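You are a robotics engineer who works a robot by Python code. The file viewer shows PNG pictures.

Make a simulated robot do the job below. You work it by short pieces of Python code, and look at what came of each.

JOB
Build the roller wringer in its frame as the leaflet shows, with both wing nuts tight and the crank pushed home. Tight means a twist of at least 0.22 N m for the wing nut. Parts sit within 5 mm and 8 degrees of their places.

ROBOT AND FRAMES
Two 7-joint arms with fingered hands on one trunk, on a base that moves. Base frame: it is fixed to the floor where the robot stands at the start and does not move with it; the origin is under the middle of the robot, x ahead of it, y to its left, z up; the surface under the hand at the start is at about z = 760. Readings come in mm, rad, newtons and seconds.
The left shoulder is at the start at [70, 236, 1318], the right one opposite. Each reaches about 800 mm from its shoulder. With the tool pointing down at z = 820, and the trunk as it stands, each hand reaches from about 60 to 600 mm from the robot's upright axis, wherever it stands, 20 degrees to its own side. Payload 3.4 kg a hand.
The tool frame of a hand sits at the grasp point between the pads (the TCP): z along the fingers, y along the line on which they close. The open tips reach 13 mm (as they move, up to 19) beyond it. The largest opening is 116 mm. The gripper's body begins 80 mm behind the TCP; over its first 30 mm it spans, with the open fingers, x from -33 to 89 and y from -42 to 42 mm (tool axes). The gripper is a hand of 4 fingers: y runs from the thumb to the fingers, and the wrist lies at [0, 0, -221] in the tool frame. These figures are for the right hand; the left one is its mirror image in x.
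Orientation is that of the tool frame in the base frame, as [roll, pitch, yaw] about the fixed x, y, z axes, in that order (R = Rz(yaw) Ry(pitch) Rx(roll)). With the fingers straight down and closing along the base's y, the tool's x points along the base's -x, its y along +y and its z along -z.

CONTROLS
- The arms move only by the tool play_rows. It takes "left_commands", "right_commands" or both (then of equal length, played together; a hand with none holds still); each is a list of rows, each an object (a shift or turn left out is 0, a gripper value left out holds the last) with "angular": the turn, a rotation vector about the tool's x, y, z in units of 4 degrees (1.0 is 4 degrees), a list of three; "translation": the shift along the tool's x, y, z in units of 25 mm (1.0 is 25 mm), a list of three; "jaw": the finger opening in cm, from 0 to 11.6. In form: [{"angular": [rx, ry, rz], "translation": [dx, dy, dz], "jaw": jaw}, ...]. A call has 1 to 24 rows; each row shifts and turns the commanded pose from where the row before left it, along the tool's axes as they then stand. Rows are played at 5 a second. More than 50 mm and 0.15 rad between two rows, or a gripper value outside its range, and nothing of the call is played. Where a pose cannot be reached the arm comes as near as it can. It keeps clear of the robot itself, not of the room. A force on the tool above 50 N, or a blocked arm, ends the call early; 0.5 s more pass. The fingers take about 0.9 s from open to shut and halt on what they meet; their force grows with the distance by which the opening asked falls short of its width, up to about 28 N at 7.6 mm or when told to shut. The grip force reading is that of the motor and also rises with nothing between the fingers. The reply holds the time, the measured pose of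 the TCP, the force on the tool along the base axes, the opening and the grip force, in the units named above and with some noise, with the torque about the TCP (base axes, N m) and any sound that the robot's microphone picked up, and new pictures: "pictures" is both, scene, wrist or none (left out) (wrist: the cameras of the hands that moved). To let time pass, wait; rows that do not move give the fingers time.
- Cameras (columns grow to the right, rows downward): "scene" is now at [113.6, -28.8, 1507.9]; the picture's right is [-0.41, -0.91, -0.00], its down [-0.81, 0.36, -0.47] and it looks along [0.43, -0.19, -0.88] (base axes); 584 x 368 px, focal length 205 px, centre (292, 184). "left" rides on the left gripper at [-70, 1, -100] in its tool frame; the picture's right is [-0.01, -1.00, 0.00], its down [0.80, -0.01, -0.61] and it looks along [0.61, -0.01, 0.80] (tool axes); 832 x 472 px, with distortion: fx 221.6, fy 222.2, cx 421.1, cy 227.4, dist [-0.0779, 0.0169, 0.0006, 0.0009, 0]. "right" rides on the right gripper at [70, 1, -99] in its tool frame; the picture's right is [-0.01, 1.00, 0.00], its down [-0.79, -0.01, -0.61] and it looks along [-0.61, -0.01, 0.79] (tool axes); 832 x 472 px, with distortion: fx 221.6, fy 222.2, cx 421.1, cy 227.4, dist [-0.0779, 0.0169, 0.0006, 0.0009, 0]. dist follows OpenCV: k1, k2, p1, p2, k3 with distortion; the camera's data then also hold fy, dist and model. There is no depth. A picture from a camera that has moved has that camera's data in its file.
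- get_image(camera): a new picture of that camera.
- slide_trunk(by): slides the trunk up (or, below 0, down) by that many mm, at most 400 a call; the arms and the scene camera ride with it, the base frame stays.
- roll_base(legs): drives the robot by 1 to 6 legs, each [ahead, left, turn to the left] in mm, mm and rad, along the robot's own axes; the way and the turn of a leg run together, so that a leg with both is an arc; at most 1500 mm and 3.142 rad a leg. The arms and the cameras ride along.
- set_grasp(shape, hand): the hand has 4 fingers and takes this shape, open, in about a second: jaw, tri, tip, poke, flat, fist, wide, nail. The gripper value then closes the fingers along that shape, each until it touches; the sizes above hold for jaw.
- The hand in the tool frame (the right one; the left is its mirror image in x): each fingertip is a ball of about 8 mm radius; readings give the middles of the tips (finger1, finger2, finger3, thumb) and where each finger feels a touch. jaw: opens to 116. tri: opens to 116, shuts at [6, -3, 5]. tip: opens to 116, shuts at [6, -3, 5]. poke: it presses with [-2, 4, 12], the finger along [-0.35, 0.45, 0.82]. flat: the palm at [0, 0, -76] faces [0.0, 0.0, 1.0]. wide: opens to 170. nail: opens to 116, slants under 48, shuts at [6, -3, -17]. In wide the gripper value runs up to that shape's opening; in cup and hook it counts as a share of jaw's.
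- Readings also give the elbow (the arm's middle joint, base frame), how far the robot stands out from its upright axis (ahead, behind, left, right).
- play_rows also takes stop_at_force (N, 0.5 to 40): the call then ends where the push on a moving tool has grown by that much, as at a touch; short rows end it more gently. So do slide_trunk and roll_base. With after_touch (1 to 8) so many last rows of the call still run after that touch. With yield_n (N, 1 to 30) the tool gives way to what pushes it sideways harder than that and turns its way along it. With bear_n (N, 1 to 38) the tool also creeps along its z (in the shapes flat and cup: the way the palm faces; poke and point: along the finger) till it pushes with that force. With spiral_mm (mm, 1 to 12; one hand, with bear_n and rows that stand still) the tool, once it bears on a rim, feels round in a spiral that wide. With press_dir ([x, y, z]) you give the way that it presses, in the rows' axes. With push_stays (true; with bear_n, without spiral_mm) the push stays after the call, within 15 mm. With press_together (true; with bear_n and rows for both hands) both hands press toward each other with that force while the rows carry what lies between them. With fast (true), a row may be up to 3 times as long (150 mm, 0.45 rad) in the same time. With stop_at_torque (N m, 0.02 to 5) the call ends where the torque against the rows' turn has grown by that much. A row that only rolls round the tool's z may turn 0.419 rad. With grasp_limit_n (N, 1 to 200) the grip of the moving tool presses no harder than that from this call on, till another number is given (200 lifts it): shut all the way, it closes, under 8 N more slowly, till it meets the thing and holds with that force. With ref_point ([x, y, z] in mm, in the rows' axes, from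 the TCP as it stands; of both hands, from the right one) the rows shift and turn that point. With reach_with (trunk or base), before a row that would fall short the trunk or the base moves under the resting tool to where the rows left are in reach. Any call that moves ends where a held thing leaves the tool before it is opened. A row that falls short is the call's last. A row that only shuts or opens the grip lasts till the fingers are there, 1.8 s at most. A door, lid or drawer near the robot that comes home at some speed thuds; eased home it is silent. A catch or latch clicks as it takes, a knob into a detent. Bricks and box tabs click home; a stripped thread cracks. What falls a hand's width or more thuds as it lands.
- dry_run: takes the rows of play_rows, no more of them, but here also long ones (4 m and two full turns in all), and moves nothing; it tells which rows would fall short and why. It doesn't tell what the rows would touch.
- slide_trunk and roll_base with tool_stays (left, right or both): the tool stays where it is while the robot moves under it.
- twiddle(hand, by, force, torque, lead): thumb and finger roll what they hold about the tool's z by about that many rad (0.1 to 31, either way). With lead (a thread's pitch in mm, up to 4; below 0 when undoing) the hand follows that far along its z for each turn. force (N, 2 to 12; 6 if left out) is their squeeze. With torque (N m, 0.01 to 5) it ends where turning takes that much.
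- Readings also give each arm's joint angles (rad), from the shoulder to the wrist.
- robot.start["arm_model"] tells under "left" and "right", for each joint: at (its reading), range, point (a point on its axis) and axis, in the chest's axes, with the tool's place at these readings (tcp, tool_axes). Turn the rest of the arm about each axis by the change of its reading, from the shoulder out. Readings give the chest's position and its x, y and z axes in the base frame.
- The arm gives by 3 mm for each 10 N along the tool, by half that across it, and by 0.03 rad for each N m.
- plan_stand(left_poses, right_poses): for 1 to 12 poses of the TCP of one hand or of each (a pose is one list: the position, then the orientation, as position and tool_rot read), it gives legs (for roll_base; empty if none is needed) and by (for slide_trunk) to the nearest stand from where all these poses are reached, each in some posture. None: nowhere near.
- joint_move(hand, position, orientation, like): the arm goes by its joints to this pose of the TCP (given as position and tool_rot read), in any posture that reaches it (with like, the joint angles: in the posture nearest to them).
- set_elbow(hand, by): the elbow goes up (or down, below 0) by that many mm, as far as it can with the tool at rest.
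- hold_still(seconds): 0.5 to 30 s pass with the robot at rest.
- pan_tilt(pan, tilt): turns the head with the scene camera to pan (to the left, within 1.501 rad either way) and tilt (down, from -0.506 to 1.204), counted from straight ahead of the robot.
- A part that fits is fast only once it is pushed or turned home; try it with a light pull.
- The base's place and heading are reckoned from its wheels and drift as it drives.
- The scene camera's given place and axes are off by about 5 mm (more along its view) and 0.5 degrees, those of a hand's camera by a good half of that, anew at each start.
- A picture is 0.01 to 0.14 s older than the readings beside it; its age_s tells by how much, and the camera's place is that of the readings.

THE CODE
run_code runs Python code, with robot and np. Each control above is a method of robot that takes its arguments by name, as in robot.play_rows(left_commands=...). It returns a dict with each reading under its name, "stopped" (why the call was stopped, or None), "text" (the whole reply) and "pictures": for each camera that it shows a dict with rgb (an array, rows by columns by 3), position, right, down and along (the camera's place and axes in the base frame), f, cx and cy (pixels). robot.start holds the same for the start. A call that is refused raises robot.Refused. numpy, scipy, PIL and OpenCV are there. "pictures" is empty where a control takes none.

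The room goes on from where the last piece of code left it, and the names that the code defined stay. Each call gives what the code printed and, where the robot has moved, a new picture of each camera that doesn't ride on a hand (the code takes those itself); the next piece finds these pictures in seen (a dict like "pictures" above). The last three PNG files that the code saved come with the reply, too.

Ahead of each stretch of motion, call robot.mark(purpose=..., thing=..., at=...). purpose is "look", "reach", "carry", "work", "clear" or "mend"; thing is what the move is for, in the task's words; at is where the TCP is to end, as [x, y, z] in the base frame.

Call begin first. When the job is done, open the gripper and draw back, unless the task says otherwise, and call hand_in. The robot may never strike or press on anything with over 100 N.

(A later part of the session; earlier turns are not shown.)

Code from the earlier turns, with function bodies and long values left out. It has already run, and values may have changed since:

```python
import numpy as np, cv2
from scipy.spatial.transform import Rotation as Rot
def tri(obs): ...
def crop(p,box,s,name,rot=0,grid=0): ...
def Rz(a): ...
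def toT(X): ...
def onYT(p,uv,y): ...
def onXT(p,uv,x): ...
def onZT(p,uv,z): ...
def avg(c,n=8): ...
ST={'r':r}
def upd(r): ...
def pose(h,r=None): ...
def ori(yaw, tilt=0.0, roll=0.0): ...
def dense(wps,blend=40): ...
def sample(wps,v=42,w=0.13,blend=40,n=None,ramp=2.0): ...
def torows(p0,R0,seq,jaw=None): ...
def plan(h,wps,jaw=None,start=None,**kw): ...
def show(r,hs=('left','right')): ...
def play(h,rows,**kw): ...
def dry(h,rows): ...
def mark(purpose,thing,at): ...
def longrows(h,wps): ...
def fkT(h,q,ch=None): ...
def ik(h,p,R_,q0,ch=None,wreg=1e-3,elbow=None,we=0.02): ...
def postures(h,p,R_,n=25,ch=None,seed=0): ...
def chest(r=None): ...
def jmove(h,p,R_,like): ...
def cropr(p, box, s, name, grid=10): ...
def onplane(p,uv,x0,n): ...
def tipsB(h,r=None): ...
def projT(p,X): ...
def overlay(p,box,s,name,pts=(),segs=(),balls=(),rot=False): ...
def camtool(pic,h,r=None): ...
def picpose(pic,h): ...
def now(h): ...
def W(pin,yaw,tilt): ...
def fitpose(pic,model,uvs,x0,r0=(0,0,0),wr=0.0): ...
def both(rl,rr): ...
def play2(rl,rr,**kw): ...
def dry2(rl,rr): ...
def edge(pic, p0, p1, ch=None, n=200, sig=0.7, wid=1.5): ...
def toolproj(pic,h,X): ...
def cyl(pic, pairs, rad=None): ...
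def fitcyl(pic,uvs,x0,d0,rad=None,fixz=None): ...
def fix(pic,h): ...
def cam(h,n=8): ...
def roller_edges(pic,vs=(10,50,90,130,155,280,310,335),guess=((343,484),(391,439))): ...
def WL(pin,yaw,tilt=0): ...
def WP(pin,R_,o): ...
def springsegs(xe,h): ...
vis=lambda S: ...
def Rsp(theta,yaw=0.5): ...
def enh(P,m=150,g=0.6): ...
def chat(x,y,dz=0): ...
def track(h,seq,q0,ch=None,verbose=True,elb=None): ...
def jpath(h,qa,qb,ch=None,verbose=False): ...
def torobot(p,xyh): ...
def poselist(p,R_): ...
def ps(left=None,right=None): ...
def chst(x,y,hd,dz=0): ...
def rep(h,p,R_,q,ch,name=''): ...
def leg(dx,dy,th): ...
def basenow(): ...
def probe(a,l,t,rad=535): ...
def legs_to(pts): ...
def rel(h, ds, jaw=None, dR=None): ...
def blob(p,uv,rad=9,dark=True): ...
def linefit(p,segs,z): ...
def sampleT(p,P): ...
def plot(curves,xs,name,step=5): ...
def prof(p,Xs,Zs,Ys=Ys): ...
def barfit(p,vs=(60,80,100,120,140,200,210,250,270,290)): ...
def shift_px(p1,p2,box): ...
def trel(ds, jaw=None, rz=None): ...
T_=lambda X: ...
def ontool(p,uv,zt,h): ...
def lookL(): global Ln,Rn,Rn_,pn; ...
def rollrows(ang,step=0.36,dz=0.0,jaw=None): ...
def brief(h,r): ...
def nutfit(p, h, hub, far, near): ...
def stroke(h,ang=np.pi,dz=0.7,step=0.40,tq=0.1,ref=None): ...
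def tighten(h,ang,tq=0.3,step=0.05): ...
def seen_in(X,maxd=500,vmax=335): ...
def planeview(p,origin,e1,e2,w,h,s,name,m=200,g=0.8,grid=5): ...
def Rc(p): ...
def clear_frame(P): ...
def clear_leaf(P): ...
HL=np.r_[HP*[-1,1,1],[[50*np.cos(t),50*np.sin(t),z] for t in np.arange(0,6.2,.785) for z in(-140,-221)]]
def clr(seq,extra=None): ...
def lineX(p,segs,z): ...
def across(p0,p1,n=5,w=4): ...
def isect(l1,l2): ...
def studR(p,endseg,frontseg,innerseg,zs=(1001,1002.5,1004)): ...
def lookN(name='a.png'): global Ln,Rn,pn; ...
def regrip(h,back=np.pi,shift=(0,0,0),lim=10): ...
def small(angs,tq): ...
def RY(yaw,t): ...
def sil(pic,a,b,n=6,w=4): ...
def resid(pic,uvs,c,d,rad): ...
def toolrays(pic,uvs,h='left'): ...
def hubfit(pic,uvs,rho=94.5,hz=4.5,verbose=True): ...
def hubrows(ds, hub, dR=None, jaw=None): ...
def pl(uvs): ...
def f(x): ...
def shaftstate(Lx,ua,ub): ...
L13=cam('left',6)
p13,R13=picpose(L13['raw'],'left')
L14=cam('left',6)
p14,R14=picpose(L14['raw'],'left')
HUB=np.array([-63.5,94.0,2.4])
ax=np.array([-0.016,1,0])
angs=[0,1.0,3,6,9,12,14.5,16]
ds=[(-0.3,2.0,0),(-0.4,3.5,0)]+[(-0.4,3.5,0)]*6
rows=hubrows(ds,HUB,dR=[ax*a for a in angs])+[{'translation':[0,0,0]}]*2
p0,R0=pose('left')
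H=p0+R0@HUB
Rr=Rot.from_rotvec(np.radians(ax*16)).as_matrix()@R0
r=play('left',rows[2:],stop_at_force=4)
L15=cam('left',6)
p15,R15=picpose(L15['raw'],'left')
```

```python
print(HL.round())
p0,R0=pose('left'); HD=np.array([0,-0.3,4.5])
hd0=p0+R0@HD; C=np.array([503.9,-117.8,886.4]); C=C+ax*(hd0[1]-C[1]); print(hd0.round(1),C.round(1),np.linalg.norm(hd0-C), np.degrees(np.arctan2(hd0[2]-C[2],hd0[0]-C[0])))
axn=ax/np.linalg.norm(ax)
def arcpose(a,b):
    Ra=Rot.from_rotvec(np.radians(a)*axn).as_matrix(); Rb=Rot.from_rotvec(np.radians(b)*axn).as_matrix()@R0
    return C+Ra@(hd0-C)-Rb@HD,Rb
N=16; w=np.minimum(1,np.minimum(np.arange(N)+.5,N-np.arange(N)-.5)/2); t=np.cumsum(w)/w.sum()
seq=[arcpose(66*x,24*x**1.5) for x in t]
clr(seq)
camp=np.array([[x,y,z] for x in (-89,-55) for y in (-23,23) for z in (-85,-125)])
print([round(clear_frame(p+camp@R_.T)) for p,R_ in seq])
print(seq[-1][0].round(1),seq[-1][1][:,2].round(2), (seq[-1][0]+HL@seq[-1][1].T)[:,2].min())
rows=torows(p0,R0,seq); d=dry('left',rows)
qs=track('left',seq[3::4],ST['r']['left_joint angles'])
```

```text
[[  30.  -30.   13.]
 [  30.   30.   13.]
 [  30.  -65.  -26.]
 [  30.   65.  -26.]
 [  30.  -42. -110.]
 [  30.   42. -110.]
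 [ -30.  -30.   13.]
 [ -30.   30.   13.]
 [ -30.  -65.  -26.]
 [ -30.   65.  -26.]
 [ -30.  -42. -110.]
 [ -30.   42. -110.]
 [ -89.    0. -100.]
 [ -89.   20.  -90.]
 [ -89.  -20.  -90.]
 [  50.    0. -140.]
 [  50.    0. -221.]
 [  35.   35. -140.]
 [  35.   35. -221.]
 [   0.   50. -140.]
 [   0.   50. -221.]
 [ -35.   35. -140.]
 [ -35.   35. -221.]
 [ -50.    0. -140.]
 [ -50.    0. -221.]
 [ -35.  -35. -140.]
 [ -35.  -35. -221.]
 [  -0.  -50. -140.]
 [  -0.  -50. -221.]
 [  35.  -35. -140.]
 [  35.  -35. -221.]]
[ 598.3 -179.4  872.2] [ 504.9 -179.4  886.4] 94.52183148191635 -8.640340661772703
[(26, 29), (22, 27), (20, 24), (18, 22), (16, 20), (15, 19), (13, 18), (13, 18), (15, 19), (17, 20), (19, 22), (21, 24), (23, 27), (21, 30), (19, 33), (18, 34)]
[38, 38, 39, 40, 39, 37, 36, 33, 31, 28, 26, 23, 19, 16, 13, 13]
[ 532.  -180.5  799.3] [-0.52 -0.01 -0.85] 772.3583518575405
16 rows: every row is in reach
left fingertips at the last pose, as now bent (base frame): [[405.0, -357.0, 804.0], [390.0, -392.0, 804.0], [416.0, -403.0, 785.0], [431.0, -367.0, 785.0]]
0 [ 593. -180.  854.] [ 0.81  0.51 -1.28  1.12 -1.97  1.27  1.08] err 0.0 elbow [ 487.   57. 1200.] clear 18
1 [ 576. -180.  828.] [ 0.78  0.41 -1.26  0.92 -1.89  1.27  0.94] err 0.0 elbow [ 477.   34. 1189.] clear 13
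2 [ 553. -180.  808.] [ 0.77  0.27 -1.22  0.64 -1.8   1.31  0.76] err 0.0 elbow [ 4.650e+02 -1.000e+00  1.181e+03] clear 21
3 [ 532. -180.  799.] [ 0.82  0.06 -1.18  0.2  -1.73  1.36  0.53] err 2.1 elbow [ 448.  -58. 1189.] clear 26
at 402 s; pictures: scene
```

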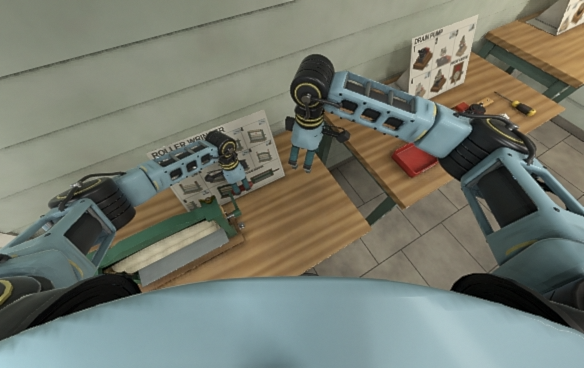

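```python
seq=[arcpose(61*x,20*x**2) for x in t]
clr(seq); print([round(clear_frame(p+camp@R_.T)) for p,R_ in seq])
print(seq[-1][0].round(1),seq[-1][1][:,2].round(2))
qs=track('left',seq[3::4],ST['r']['left_joint angles'])
rows=torows(p0,R0,seq); d=dry('left',rows)
mark('work','crank',seq[-1][0])
rows[0]['jaw']=0.0
r=play('left',rows[:9],stop_at_force=8,grasp_limit_n=10)
L16=cam('left',4); p16,R16=picpose(L16['raw'],'left'); print(p16.round(1), seq[8][0].round(1))
crop(enh(L16,230,0.9),(0,0,560,300),2,'a.png',grid=20)
```

```text
[(26, 29), (22, 28), (20, 25), (18, 24), (16, 22), (14, 21), (13, 21), (13, 20), (15, 21), (18, 21), (20, 22), (22, 24), (23, 25), (21, 28), (20, 30), (19, 30)]
[38, 37, 37, 38, 37, 35, 33, 30, 28, 26, 24, 21, 19, 16, 15, 14]
[ 539.6 -180.4  801.9] [-0.46 -0.01 -0.89]
0 [ 593. -180.  856.] [ 0.8   0.53 -1.29  1.16 -1.99  1.26  1.11] err 0.0 elbow [ 487.   61. 1200.] clear 18
1 [ 579. -180.  831.] [ 0.78  0.46 -1.28  1.02 -1.94  1.24  1.02] err 0.0 elbow [ 479.   46. 1190.] clear 13
2 [ 558. -180.  812.] [ 0.76  0.36 -1.25  0.81 -1.85  1.27  0.88] err 0.0 elbow [ 469.   21. 1181.] clear 22
3 [ 540. -180.  802.] [ 0.77  0.21 -1.21  0.52 -1.77  1.33  0.69] err 0.0 elbow [ 459.  -17. 1180.] clear 25
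16 rows: every row is in reach
left fingertips at the last pose, as now bent (base frame): [[412.0, -360.0, 806.0], [397.0, -395.0, 806.0], [424.0, -406.0, 789.0], [439.0, -371.0, 789.0]]
t 403.6 stopped: stopped in row 7 (left hand): the held thing left the tool; the commanded pose is now the measured one
left pos [ 589.6 -179.1  850.9] z [-0.166 -0.005 -0.986] y [-0.986 -0.016  0.166] F [-0.3  0.4  0.6] M [ 0.02 -0.01  0.02] open 11.6 grip 10.1
  tips [[-19.0, 4.4, 0.3], [19.0, 6.9, 0.9], [19.1, -6.0, 1.8], [-18.8, -8.6, 1.5]] q [0.791, 0.531, -1.288, 1.147, -1.976, 1.25, 1.086] elbow [ 484.   61. 1199.]
  | left joints allow a turn about the tool's z of: [4.014, -1.92]
  | trunk travel left (down, up): [-876.0, 64.0]
  | stops so far: 3
  | stopped in row 7 (left hand): the held thing left the tool; the commanded pose is now the measured one
[ 589.1 -177.5  849.5] [ 574.3 -179.8  825.8]
at 404 s; pictures: scene, a.png
```

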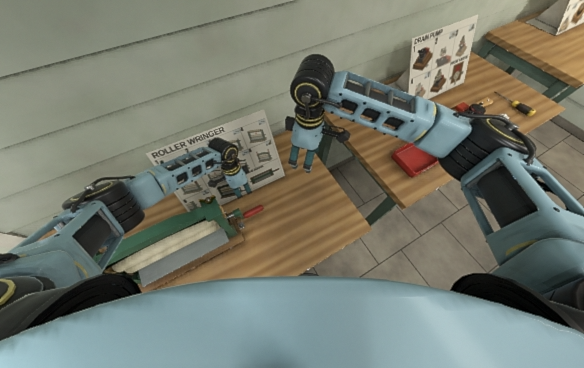

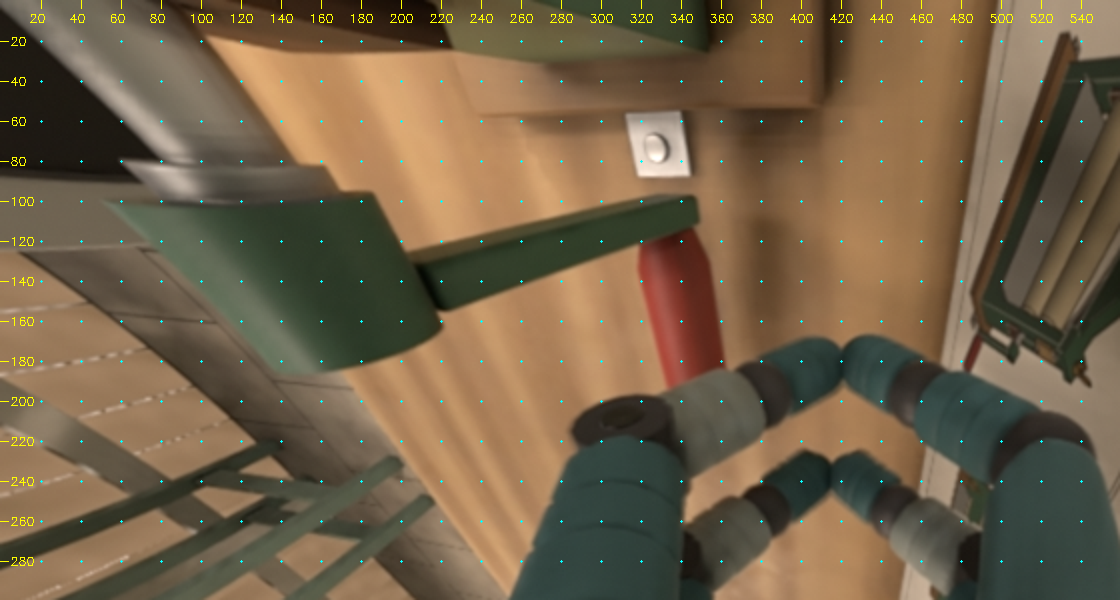

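```python
import time
L17=cam('left',6); S17=avg('scene',8); R17=cam('right',4)
def crankang(Lx,uv,Y):
    P=onYT(Lx,uv,Y); return P.round(1), np.degrees(np.arctan2(P[2]-886.4,P[0]-504.3)), np.hypot(P[2]-886.4,P[0]-504.3)
crop(enh(L17,230,0.9),(180,70,400,220),5,'a.png',grid=5)
crop(enh(S17,200,0.9),(215,185,285,245),14,'b.png',grid=5)
crop(enh(R17,200,0.9),(400,150,560,290),6,'c.png',grid=5)
print(np.abs(L17['f32']-L16['f32'])[90:200,300:370].mean())
```

```text
3.2155702
at 404 s; pictures: a.png, b.png, c.png
```

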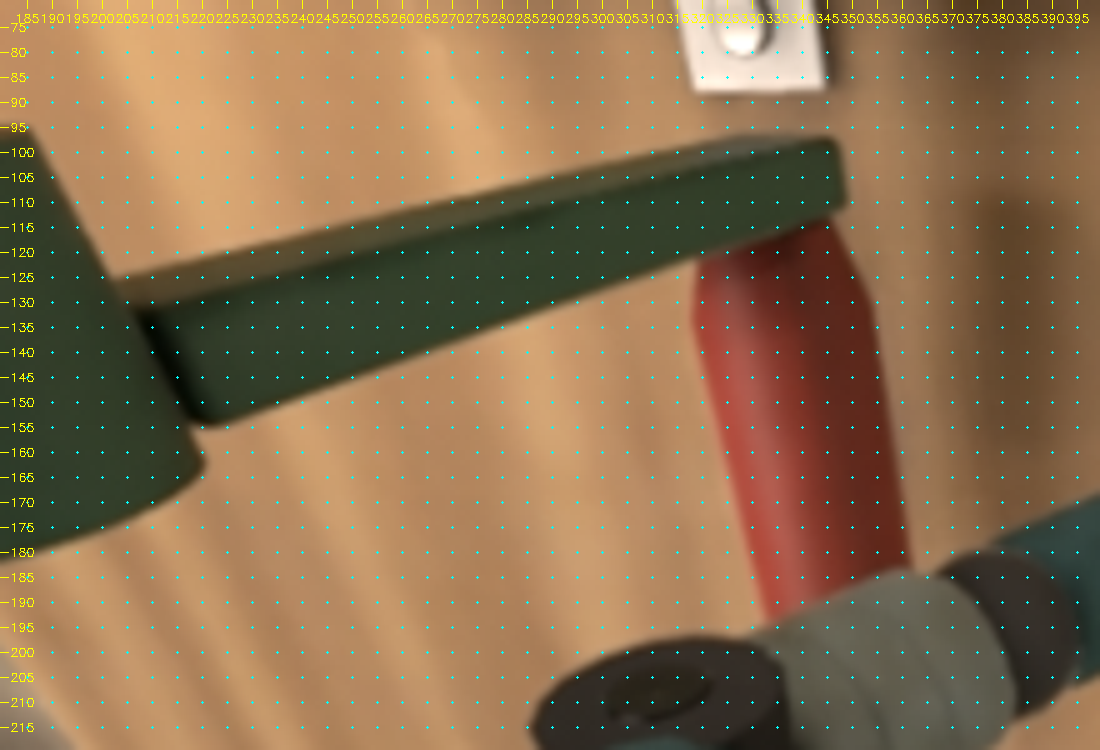

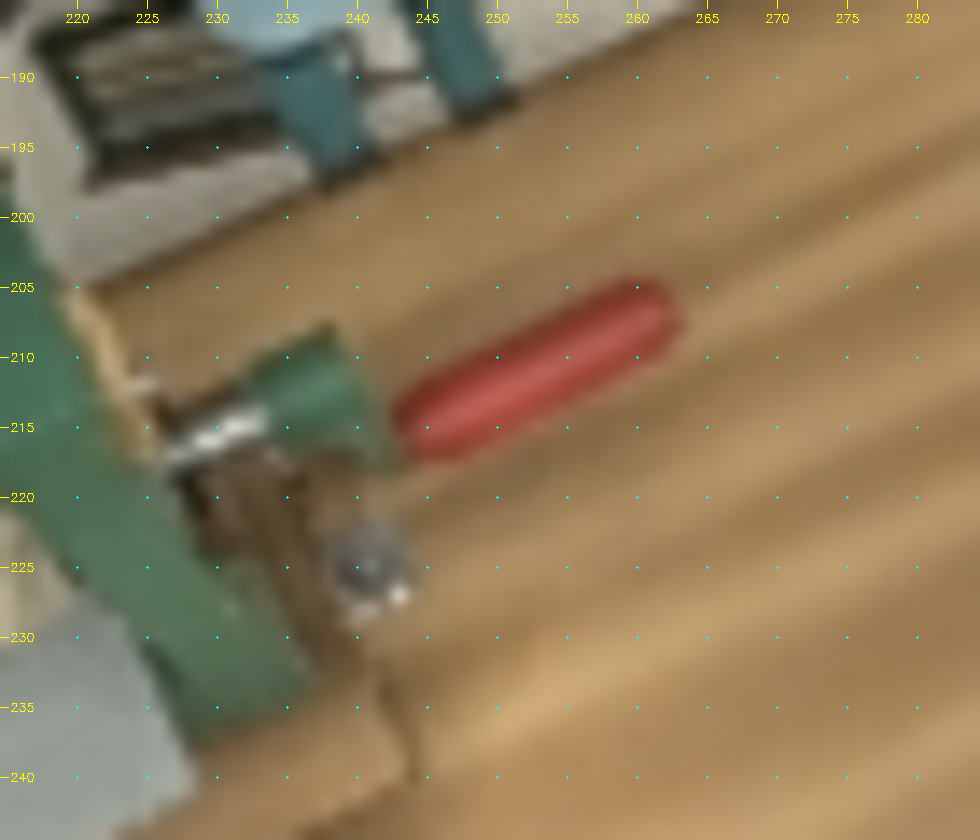

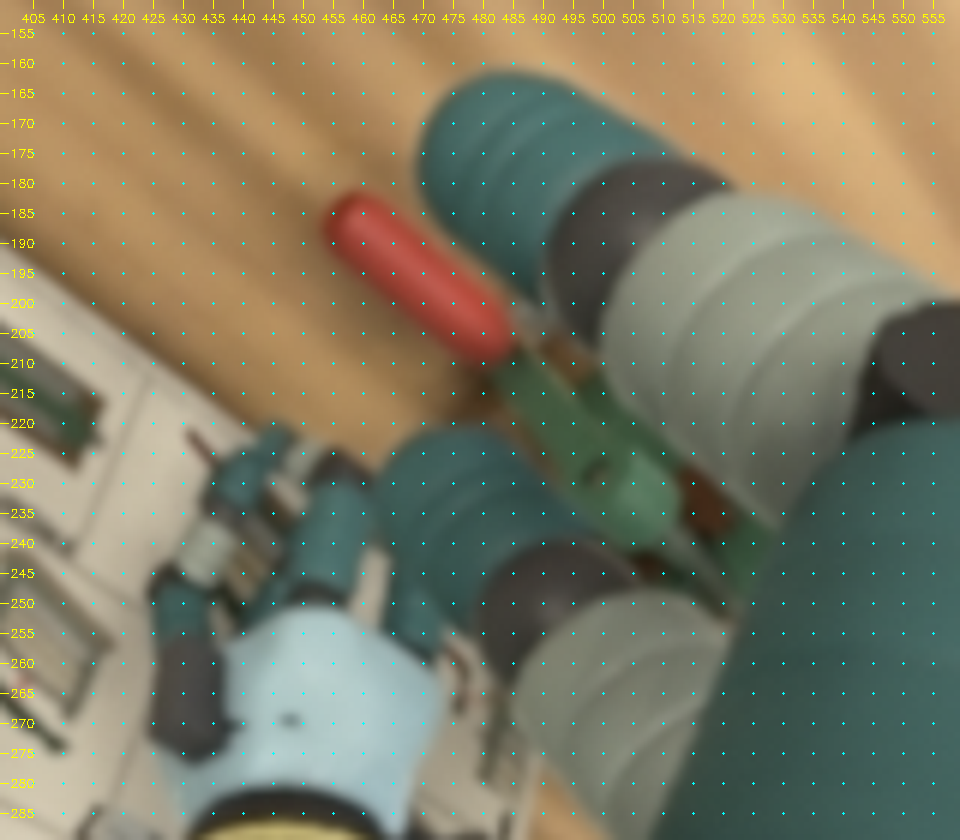

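```python
def angfrom(pic,uvs):
    out=[]
    for uv in uvs:
        best=None
        for a in np.arange(-130,-30,0.25):
            line=np.array([[504.5+94.5*np.cos(np.radians(a))-0.016*(y+150),y,886.4+94.5*np.sin(np.radians(a))] for y in np.linspace(-235,-135,101)])
            dd=np.linalg.norm(projT(pic,line)-np.array(uv),axis=1).min()
            if best is None or dd<best[0]: best=(dd,a)
        out.append(best[1])
    return out
print('left',angfrom(L17,[(336.5,134),(341,160),(345.5,180)]))
print('scene',angfrom(S17,[(247,213.6),(253,211),(259,208.2)]))
print('right',angfrom(R17,[(461,189),(470,196),(479,204)]))
X,e=tri([(S17,(262.6,206.6)),(R17,(456.5,185.5))]); print(toT(X).round(1),e)
```

```text
left [np.float64(-80.75), np.float64(-81.0), np.float64(-80.75)]
scene [np.float64(-77.5), np.float64(-78.5), np.float64(-79.0)]
right [np.float64(-80.5), np.float64(-81.25), np.float64(-81.0)]
[ 519.5 -224.6  802. ] [array([0., 0.]), array([-0.,  0.])]
at 404 s; pictures: none, as the robot has not moved
```

```python
r=upd(robot.hold_still(seconds=2)); brief('left',r)
L18=cam('left',6)
crop(enh(L18,230,0.9),(180,70,400,220),5,'a.png',grid=5)
ua=sil(L18,(319,140),(330,182),4,10); ub=sil(L18,(355,140),(361,175),4,10); print(np.round(ua,1),np.round(ub,1))
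ua0=sil(L17,(319,140),(330,182),4,10); ub0=sil(L17,(355,140),(361,175),4,10); print(np.round(ua0,1),np.round(ub0,1))
```

```text
t 406.0 pos [ 589.9 -179.2  850.9] yaw 91 F [-0.6 -0.1  1. ] M [-0.02  0.01  0.  ] open 0.1 grip 10.2 q7 1.084  []
[[312.  141.8]
 [315.7 155.8]
 [319.8 169.7]
 [323.4 183.7]] [[348.  141.2]
 [350.  152.9]
 [352.1 164.5]
 [354.  176.2]]
[[319.1 140. ]
 [322.9 153.9]
 [326.2 168. ]
 [329.8 182.1]] [[355.7 139.9]
 [357.6 151.6]
 [359.4 163.3]
 [361.2 175. ]]
at 406 s; pictures: scene, a.png
```

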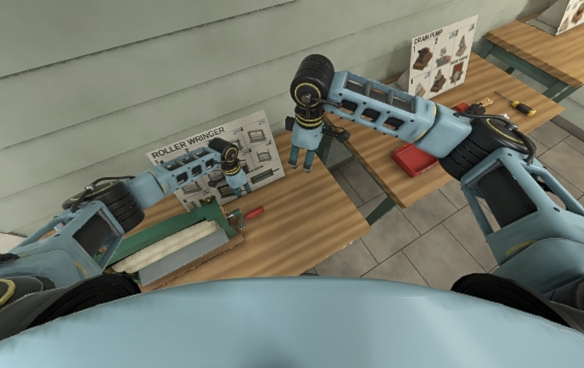

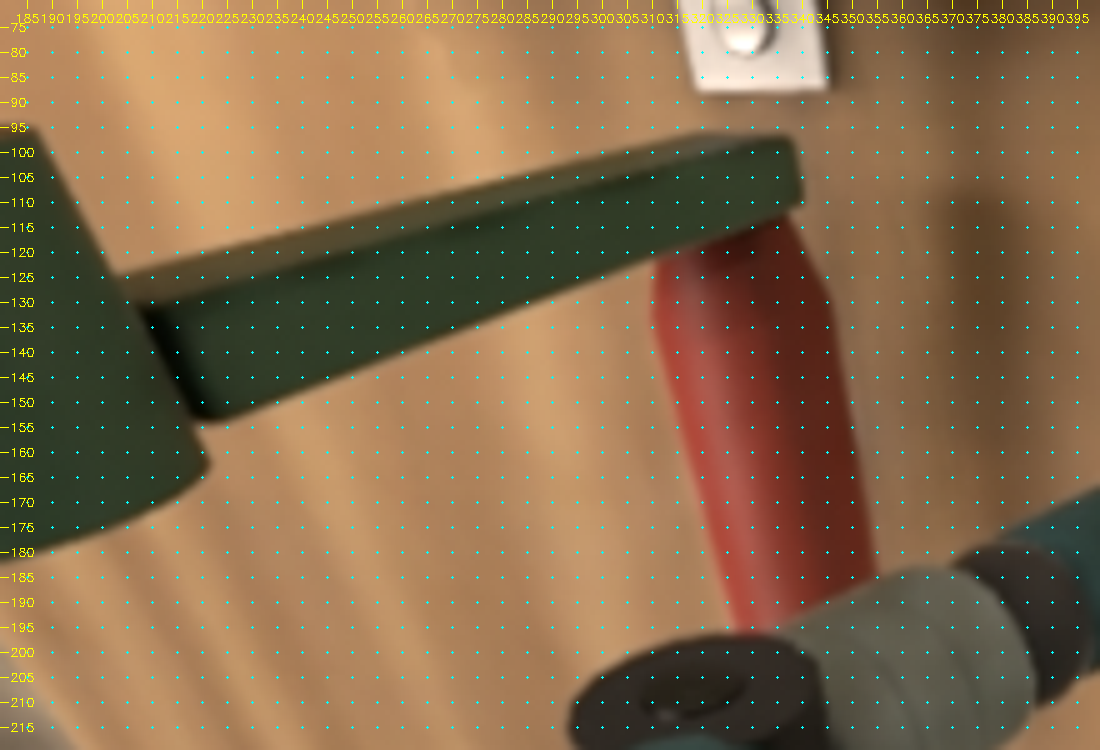

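```python
print('left',angfrom(L18,[(330,141.5),(334,160),(338.5,180)]))
p0,R0=pose('left')
Rend=Rz(np.radians(1))@RY(90,0)
wps=[(p0+[6,-12,70],R0),(np.array([590,-205,1040.]),Rend),(np.array([575,-205,1160.]),Rend)]
seq=sample([(p0,R0)]+wps,v=38,w=0.12,blend=40); clr(seq)
jw=list(np.clip(np.linspace(-0.5,9,len(seq)),0.5,7))
rows=torows(p0,R0,seq,jw); d=dry('left',rows)
qs=track('left',seq[::3],ST['r']['left_joint angles'])
mark('clear','crank',seq[-1][0])
if 'every row' in d['text']:
    r=play('left',rows,grasp_limit_n=200)
    print(r['right_position'])
    L19=cam('left',6); S19=avg('scene',12); R19=cam('right',6)
    crop(enh(L19,230,0.9),(0,0,832,472),2,'a.png')
    crop(enh(S19,200,0.9),(65,170,285,300),6,'b.png')
    crop(enh(R19,200,0.9),(400,150,680,380),4,'c.png')
```

```text
left [np.float64(-85.25), np.float64(-85.5), np.float64(-85.25)]
[(17, 27), (33, 38), (35, 53), (36, 73), (58, 94), (71, 115), (74, 136), (89, 158), (112, 184), (133, 205), (140, 211)]
11 rows: every row is in reach
left fingertips at the last pose, as now bent (base frame): [[444.0, -401.0, 1153.0], [429.0, -436.0, 1153.0], [439.0, -440.0, 1154.0], [455.0, -406.0, 1154.0]]
0 [ 591. -181.  859.] [ 0.81  0.53 -1.28  1.16 -1.97  1.28  1.09] err 0.0 elbow [ 486.   61. 1201.] clear 17
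1 [ 594. -195.  953.] [ 0.92  0.64 -1.24  1.45 -1.96  1.46  1.26] err 0.0 elbow [ 504.   81. 1231.] clear 63
2 [ 588. -205. 1057.] [ 1.04  0.71 -1.19  1.74 -1.96  1.66  1.45] err 0.0 elbow [ 519.   92. 1263.] clear 74
3 [ 576. -205. 1151.] [ 1.19  0.7  -1.09  1.83 -1.81  1.85  1.53] err 0.0 elbow [ 531.   86. 1295.] clear 133
t 409.0 stopped: None
left pos [ 575.9 -204.8 1157.6] z [-0.004  0.004 -1.   ] y [-1.    -0.018  0.004] F [0.  0.4 0. ] M [-0.02  0.   -0.01] open 69.9 grip 0.0
  tips [[-19.2, 42.7, 5.2], [19.7, 42.8, 5.6], [18.4, -41.9, 5.0], [-19.5, -42.6, 4.8]] q [1.251, 0.733, -1.157, 1.841, -1.751, 1.82, 1.548] elbow [ 530.   88. 1311.]
  | left joints allow a turn about the tool's z of: [4.538, -1.396]
  | trunk travel left (down, up): [-876.0, 64.0]
  | stops so far: 3
[278.4, -525.1, 1110.9]
at 409 s; pictures: scene, a.png, b.png, c.png
```

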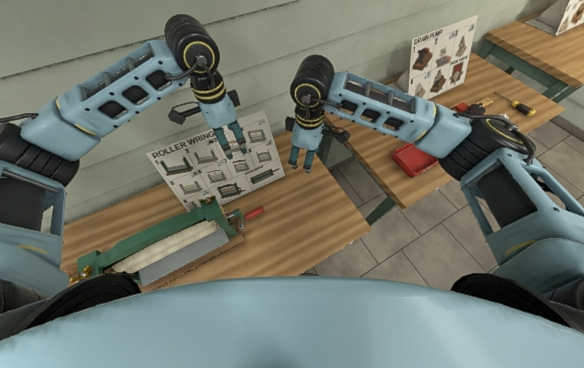

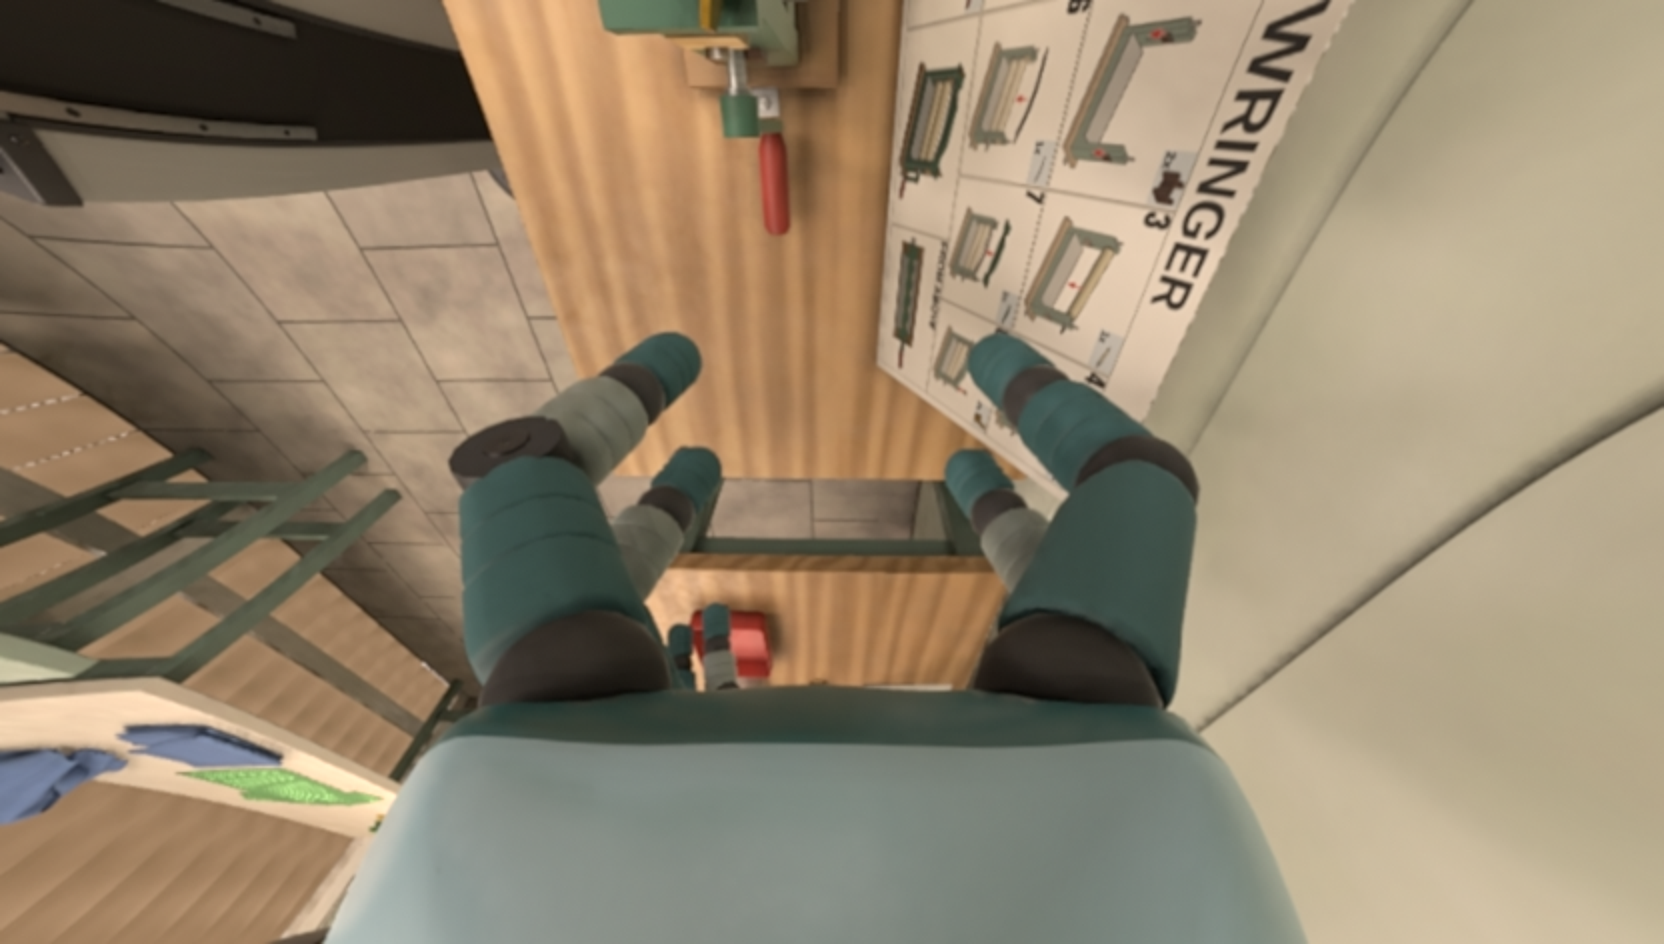

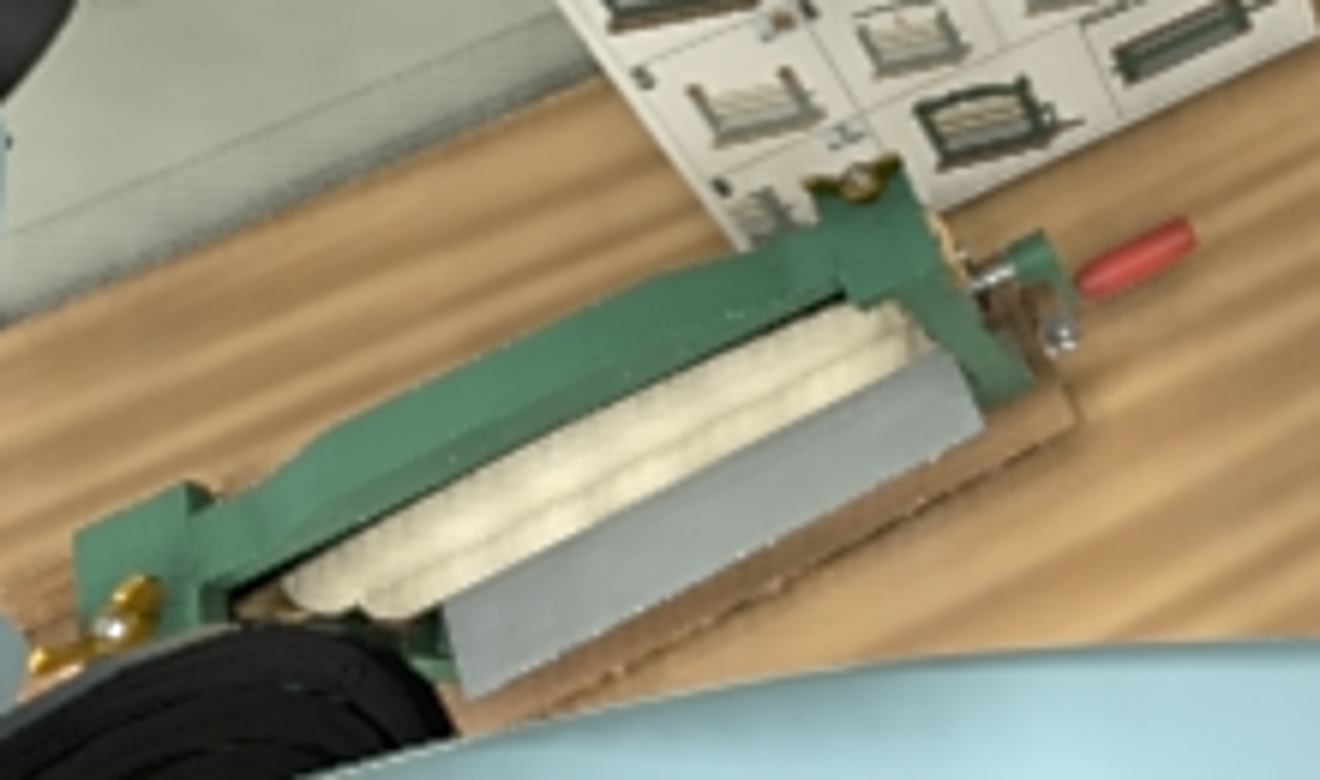

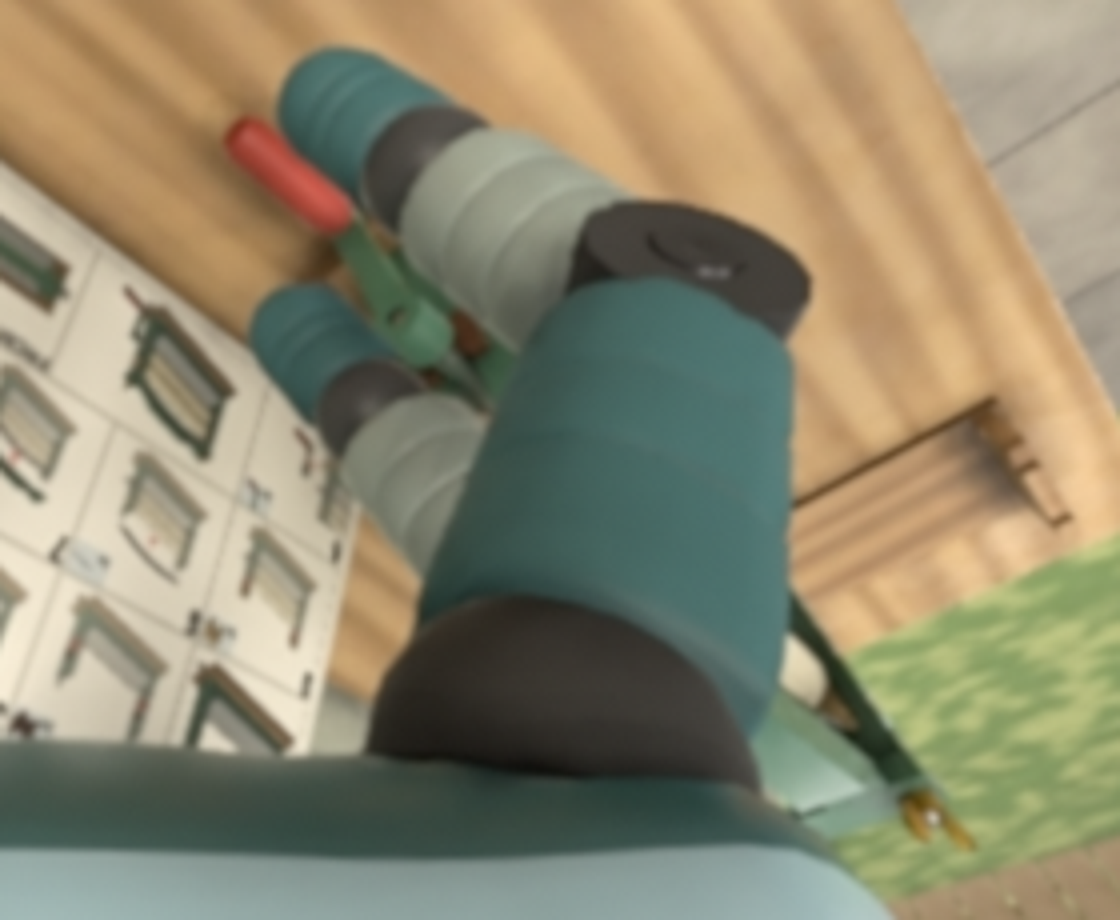

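```python
crop(enh(L19,230,0.9),(330,0,430,125),9,'a.png',grid=5)
print('angle',angfrom(L19,[(386.3,80),(387.5,100)]))
for n,uv in [('hub inner face',(369.5,46.5)),('hub outer face',(371,67.5))]: print(n,onZT(L19,uv,886.4).round(1))
print(ST['r']['left_force'],ST['r']['right_force'],ST['r']['left_opening'],ST['r']['right_opening'])
```

```text
angle [np.float64(-85.0), np.float64(-85.0)]
hub inner face [ 505.1 -113.3  886.4]
hub outer face [ 505.1 -137.6  886.4]
[0.2, 0.4, 0.0] [-0.9, -0.9, 1.0] 69.9 53.2
at 409 s; pictures: a.png
```

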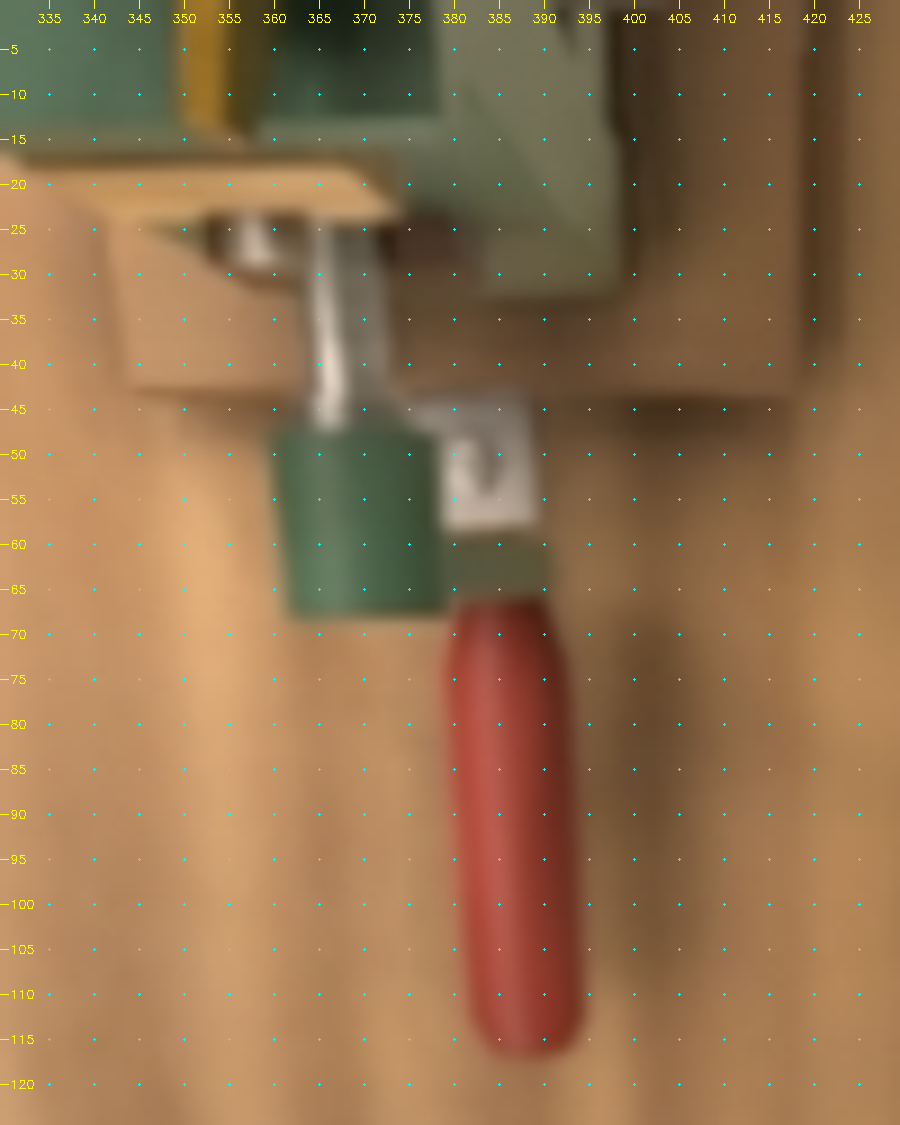

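Request:
hand_in()

```text
Handed in.
```

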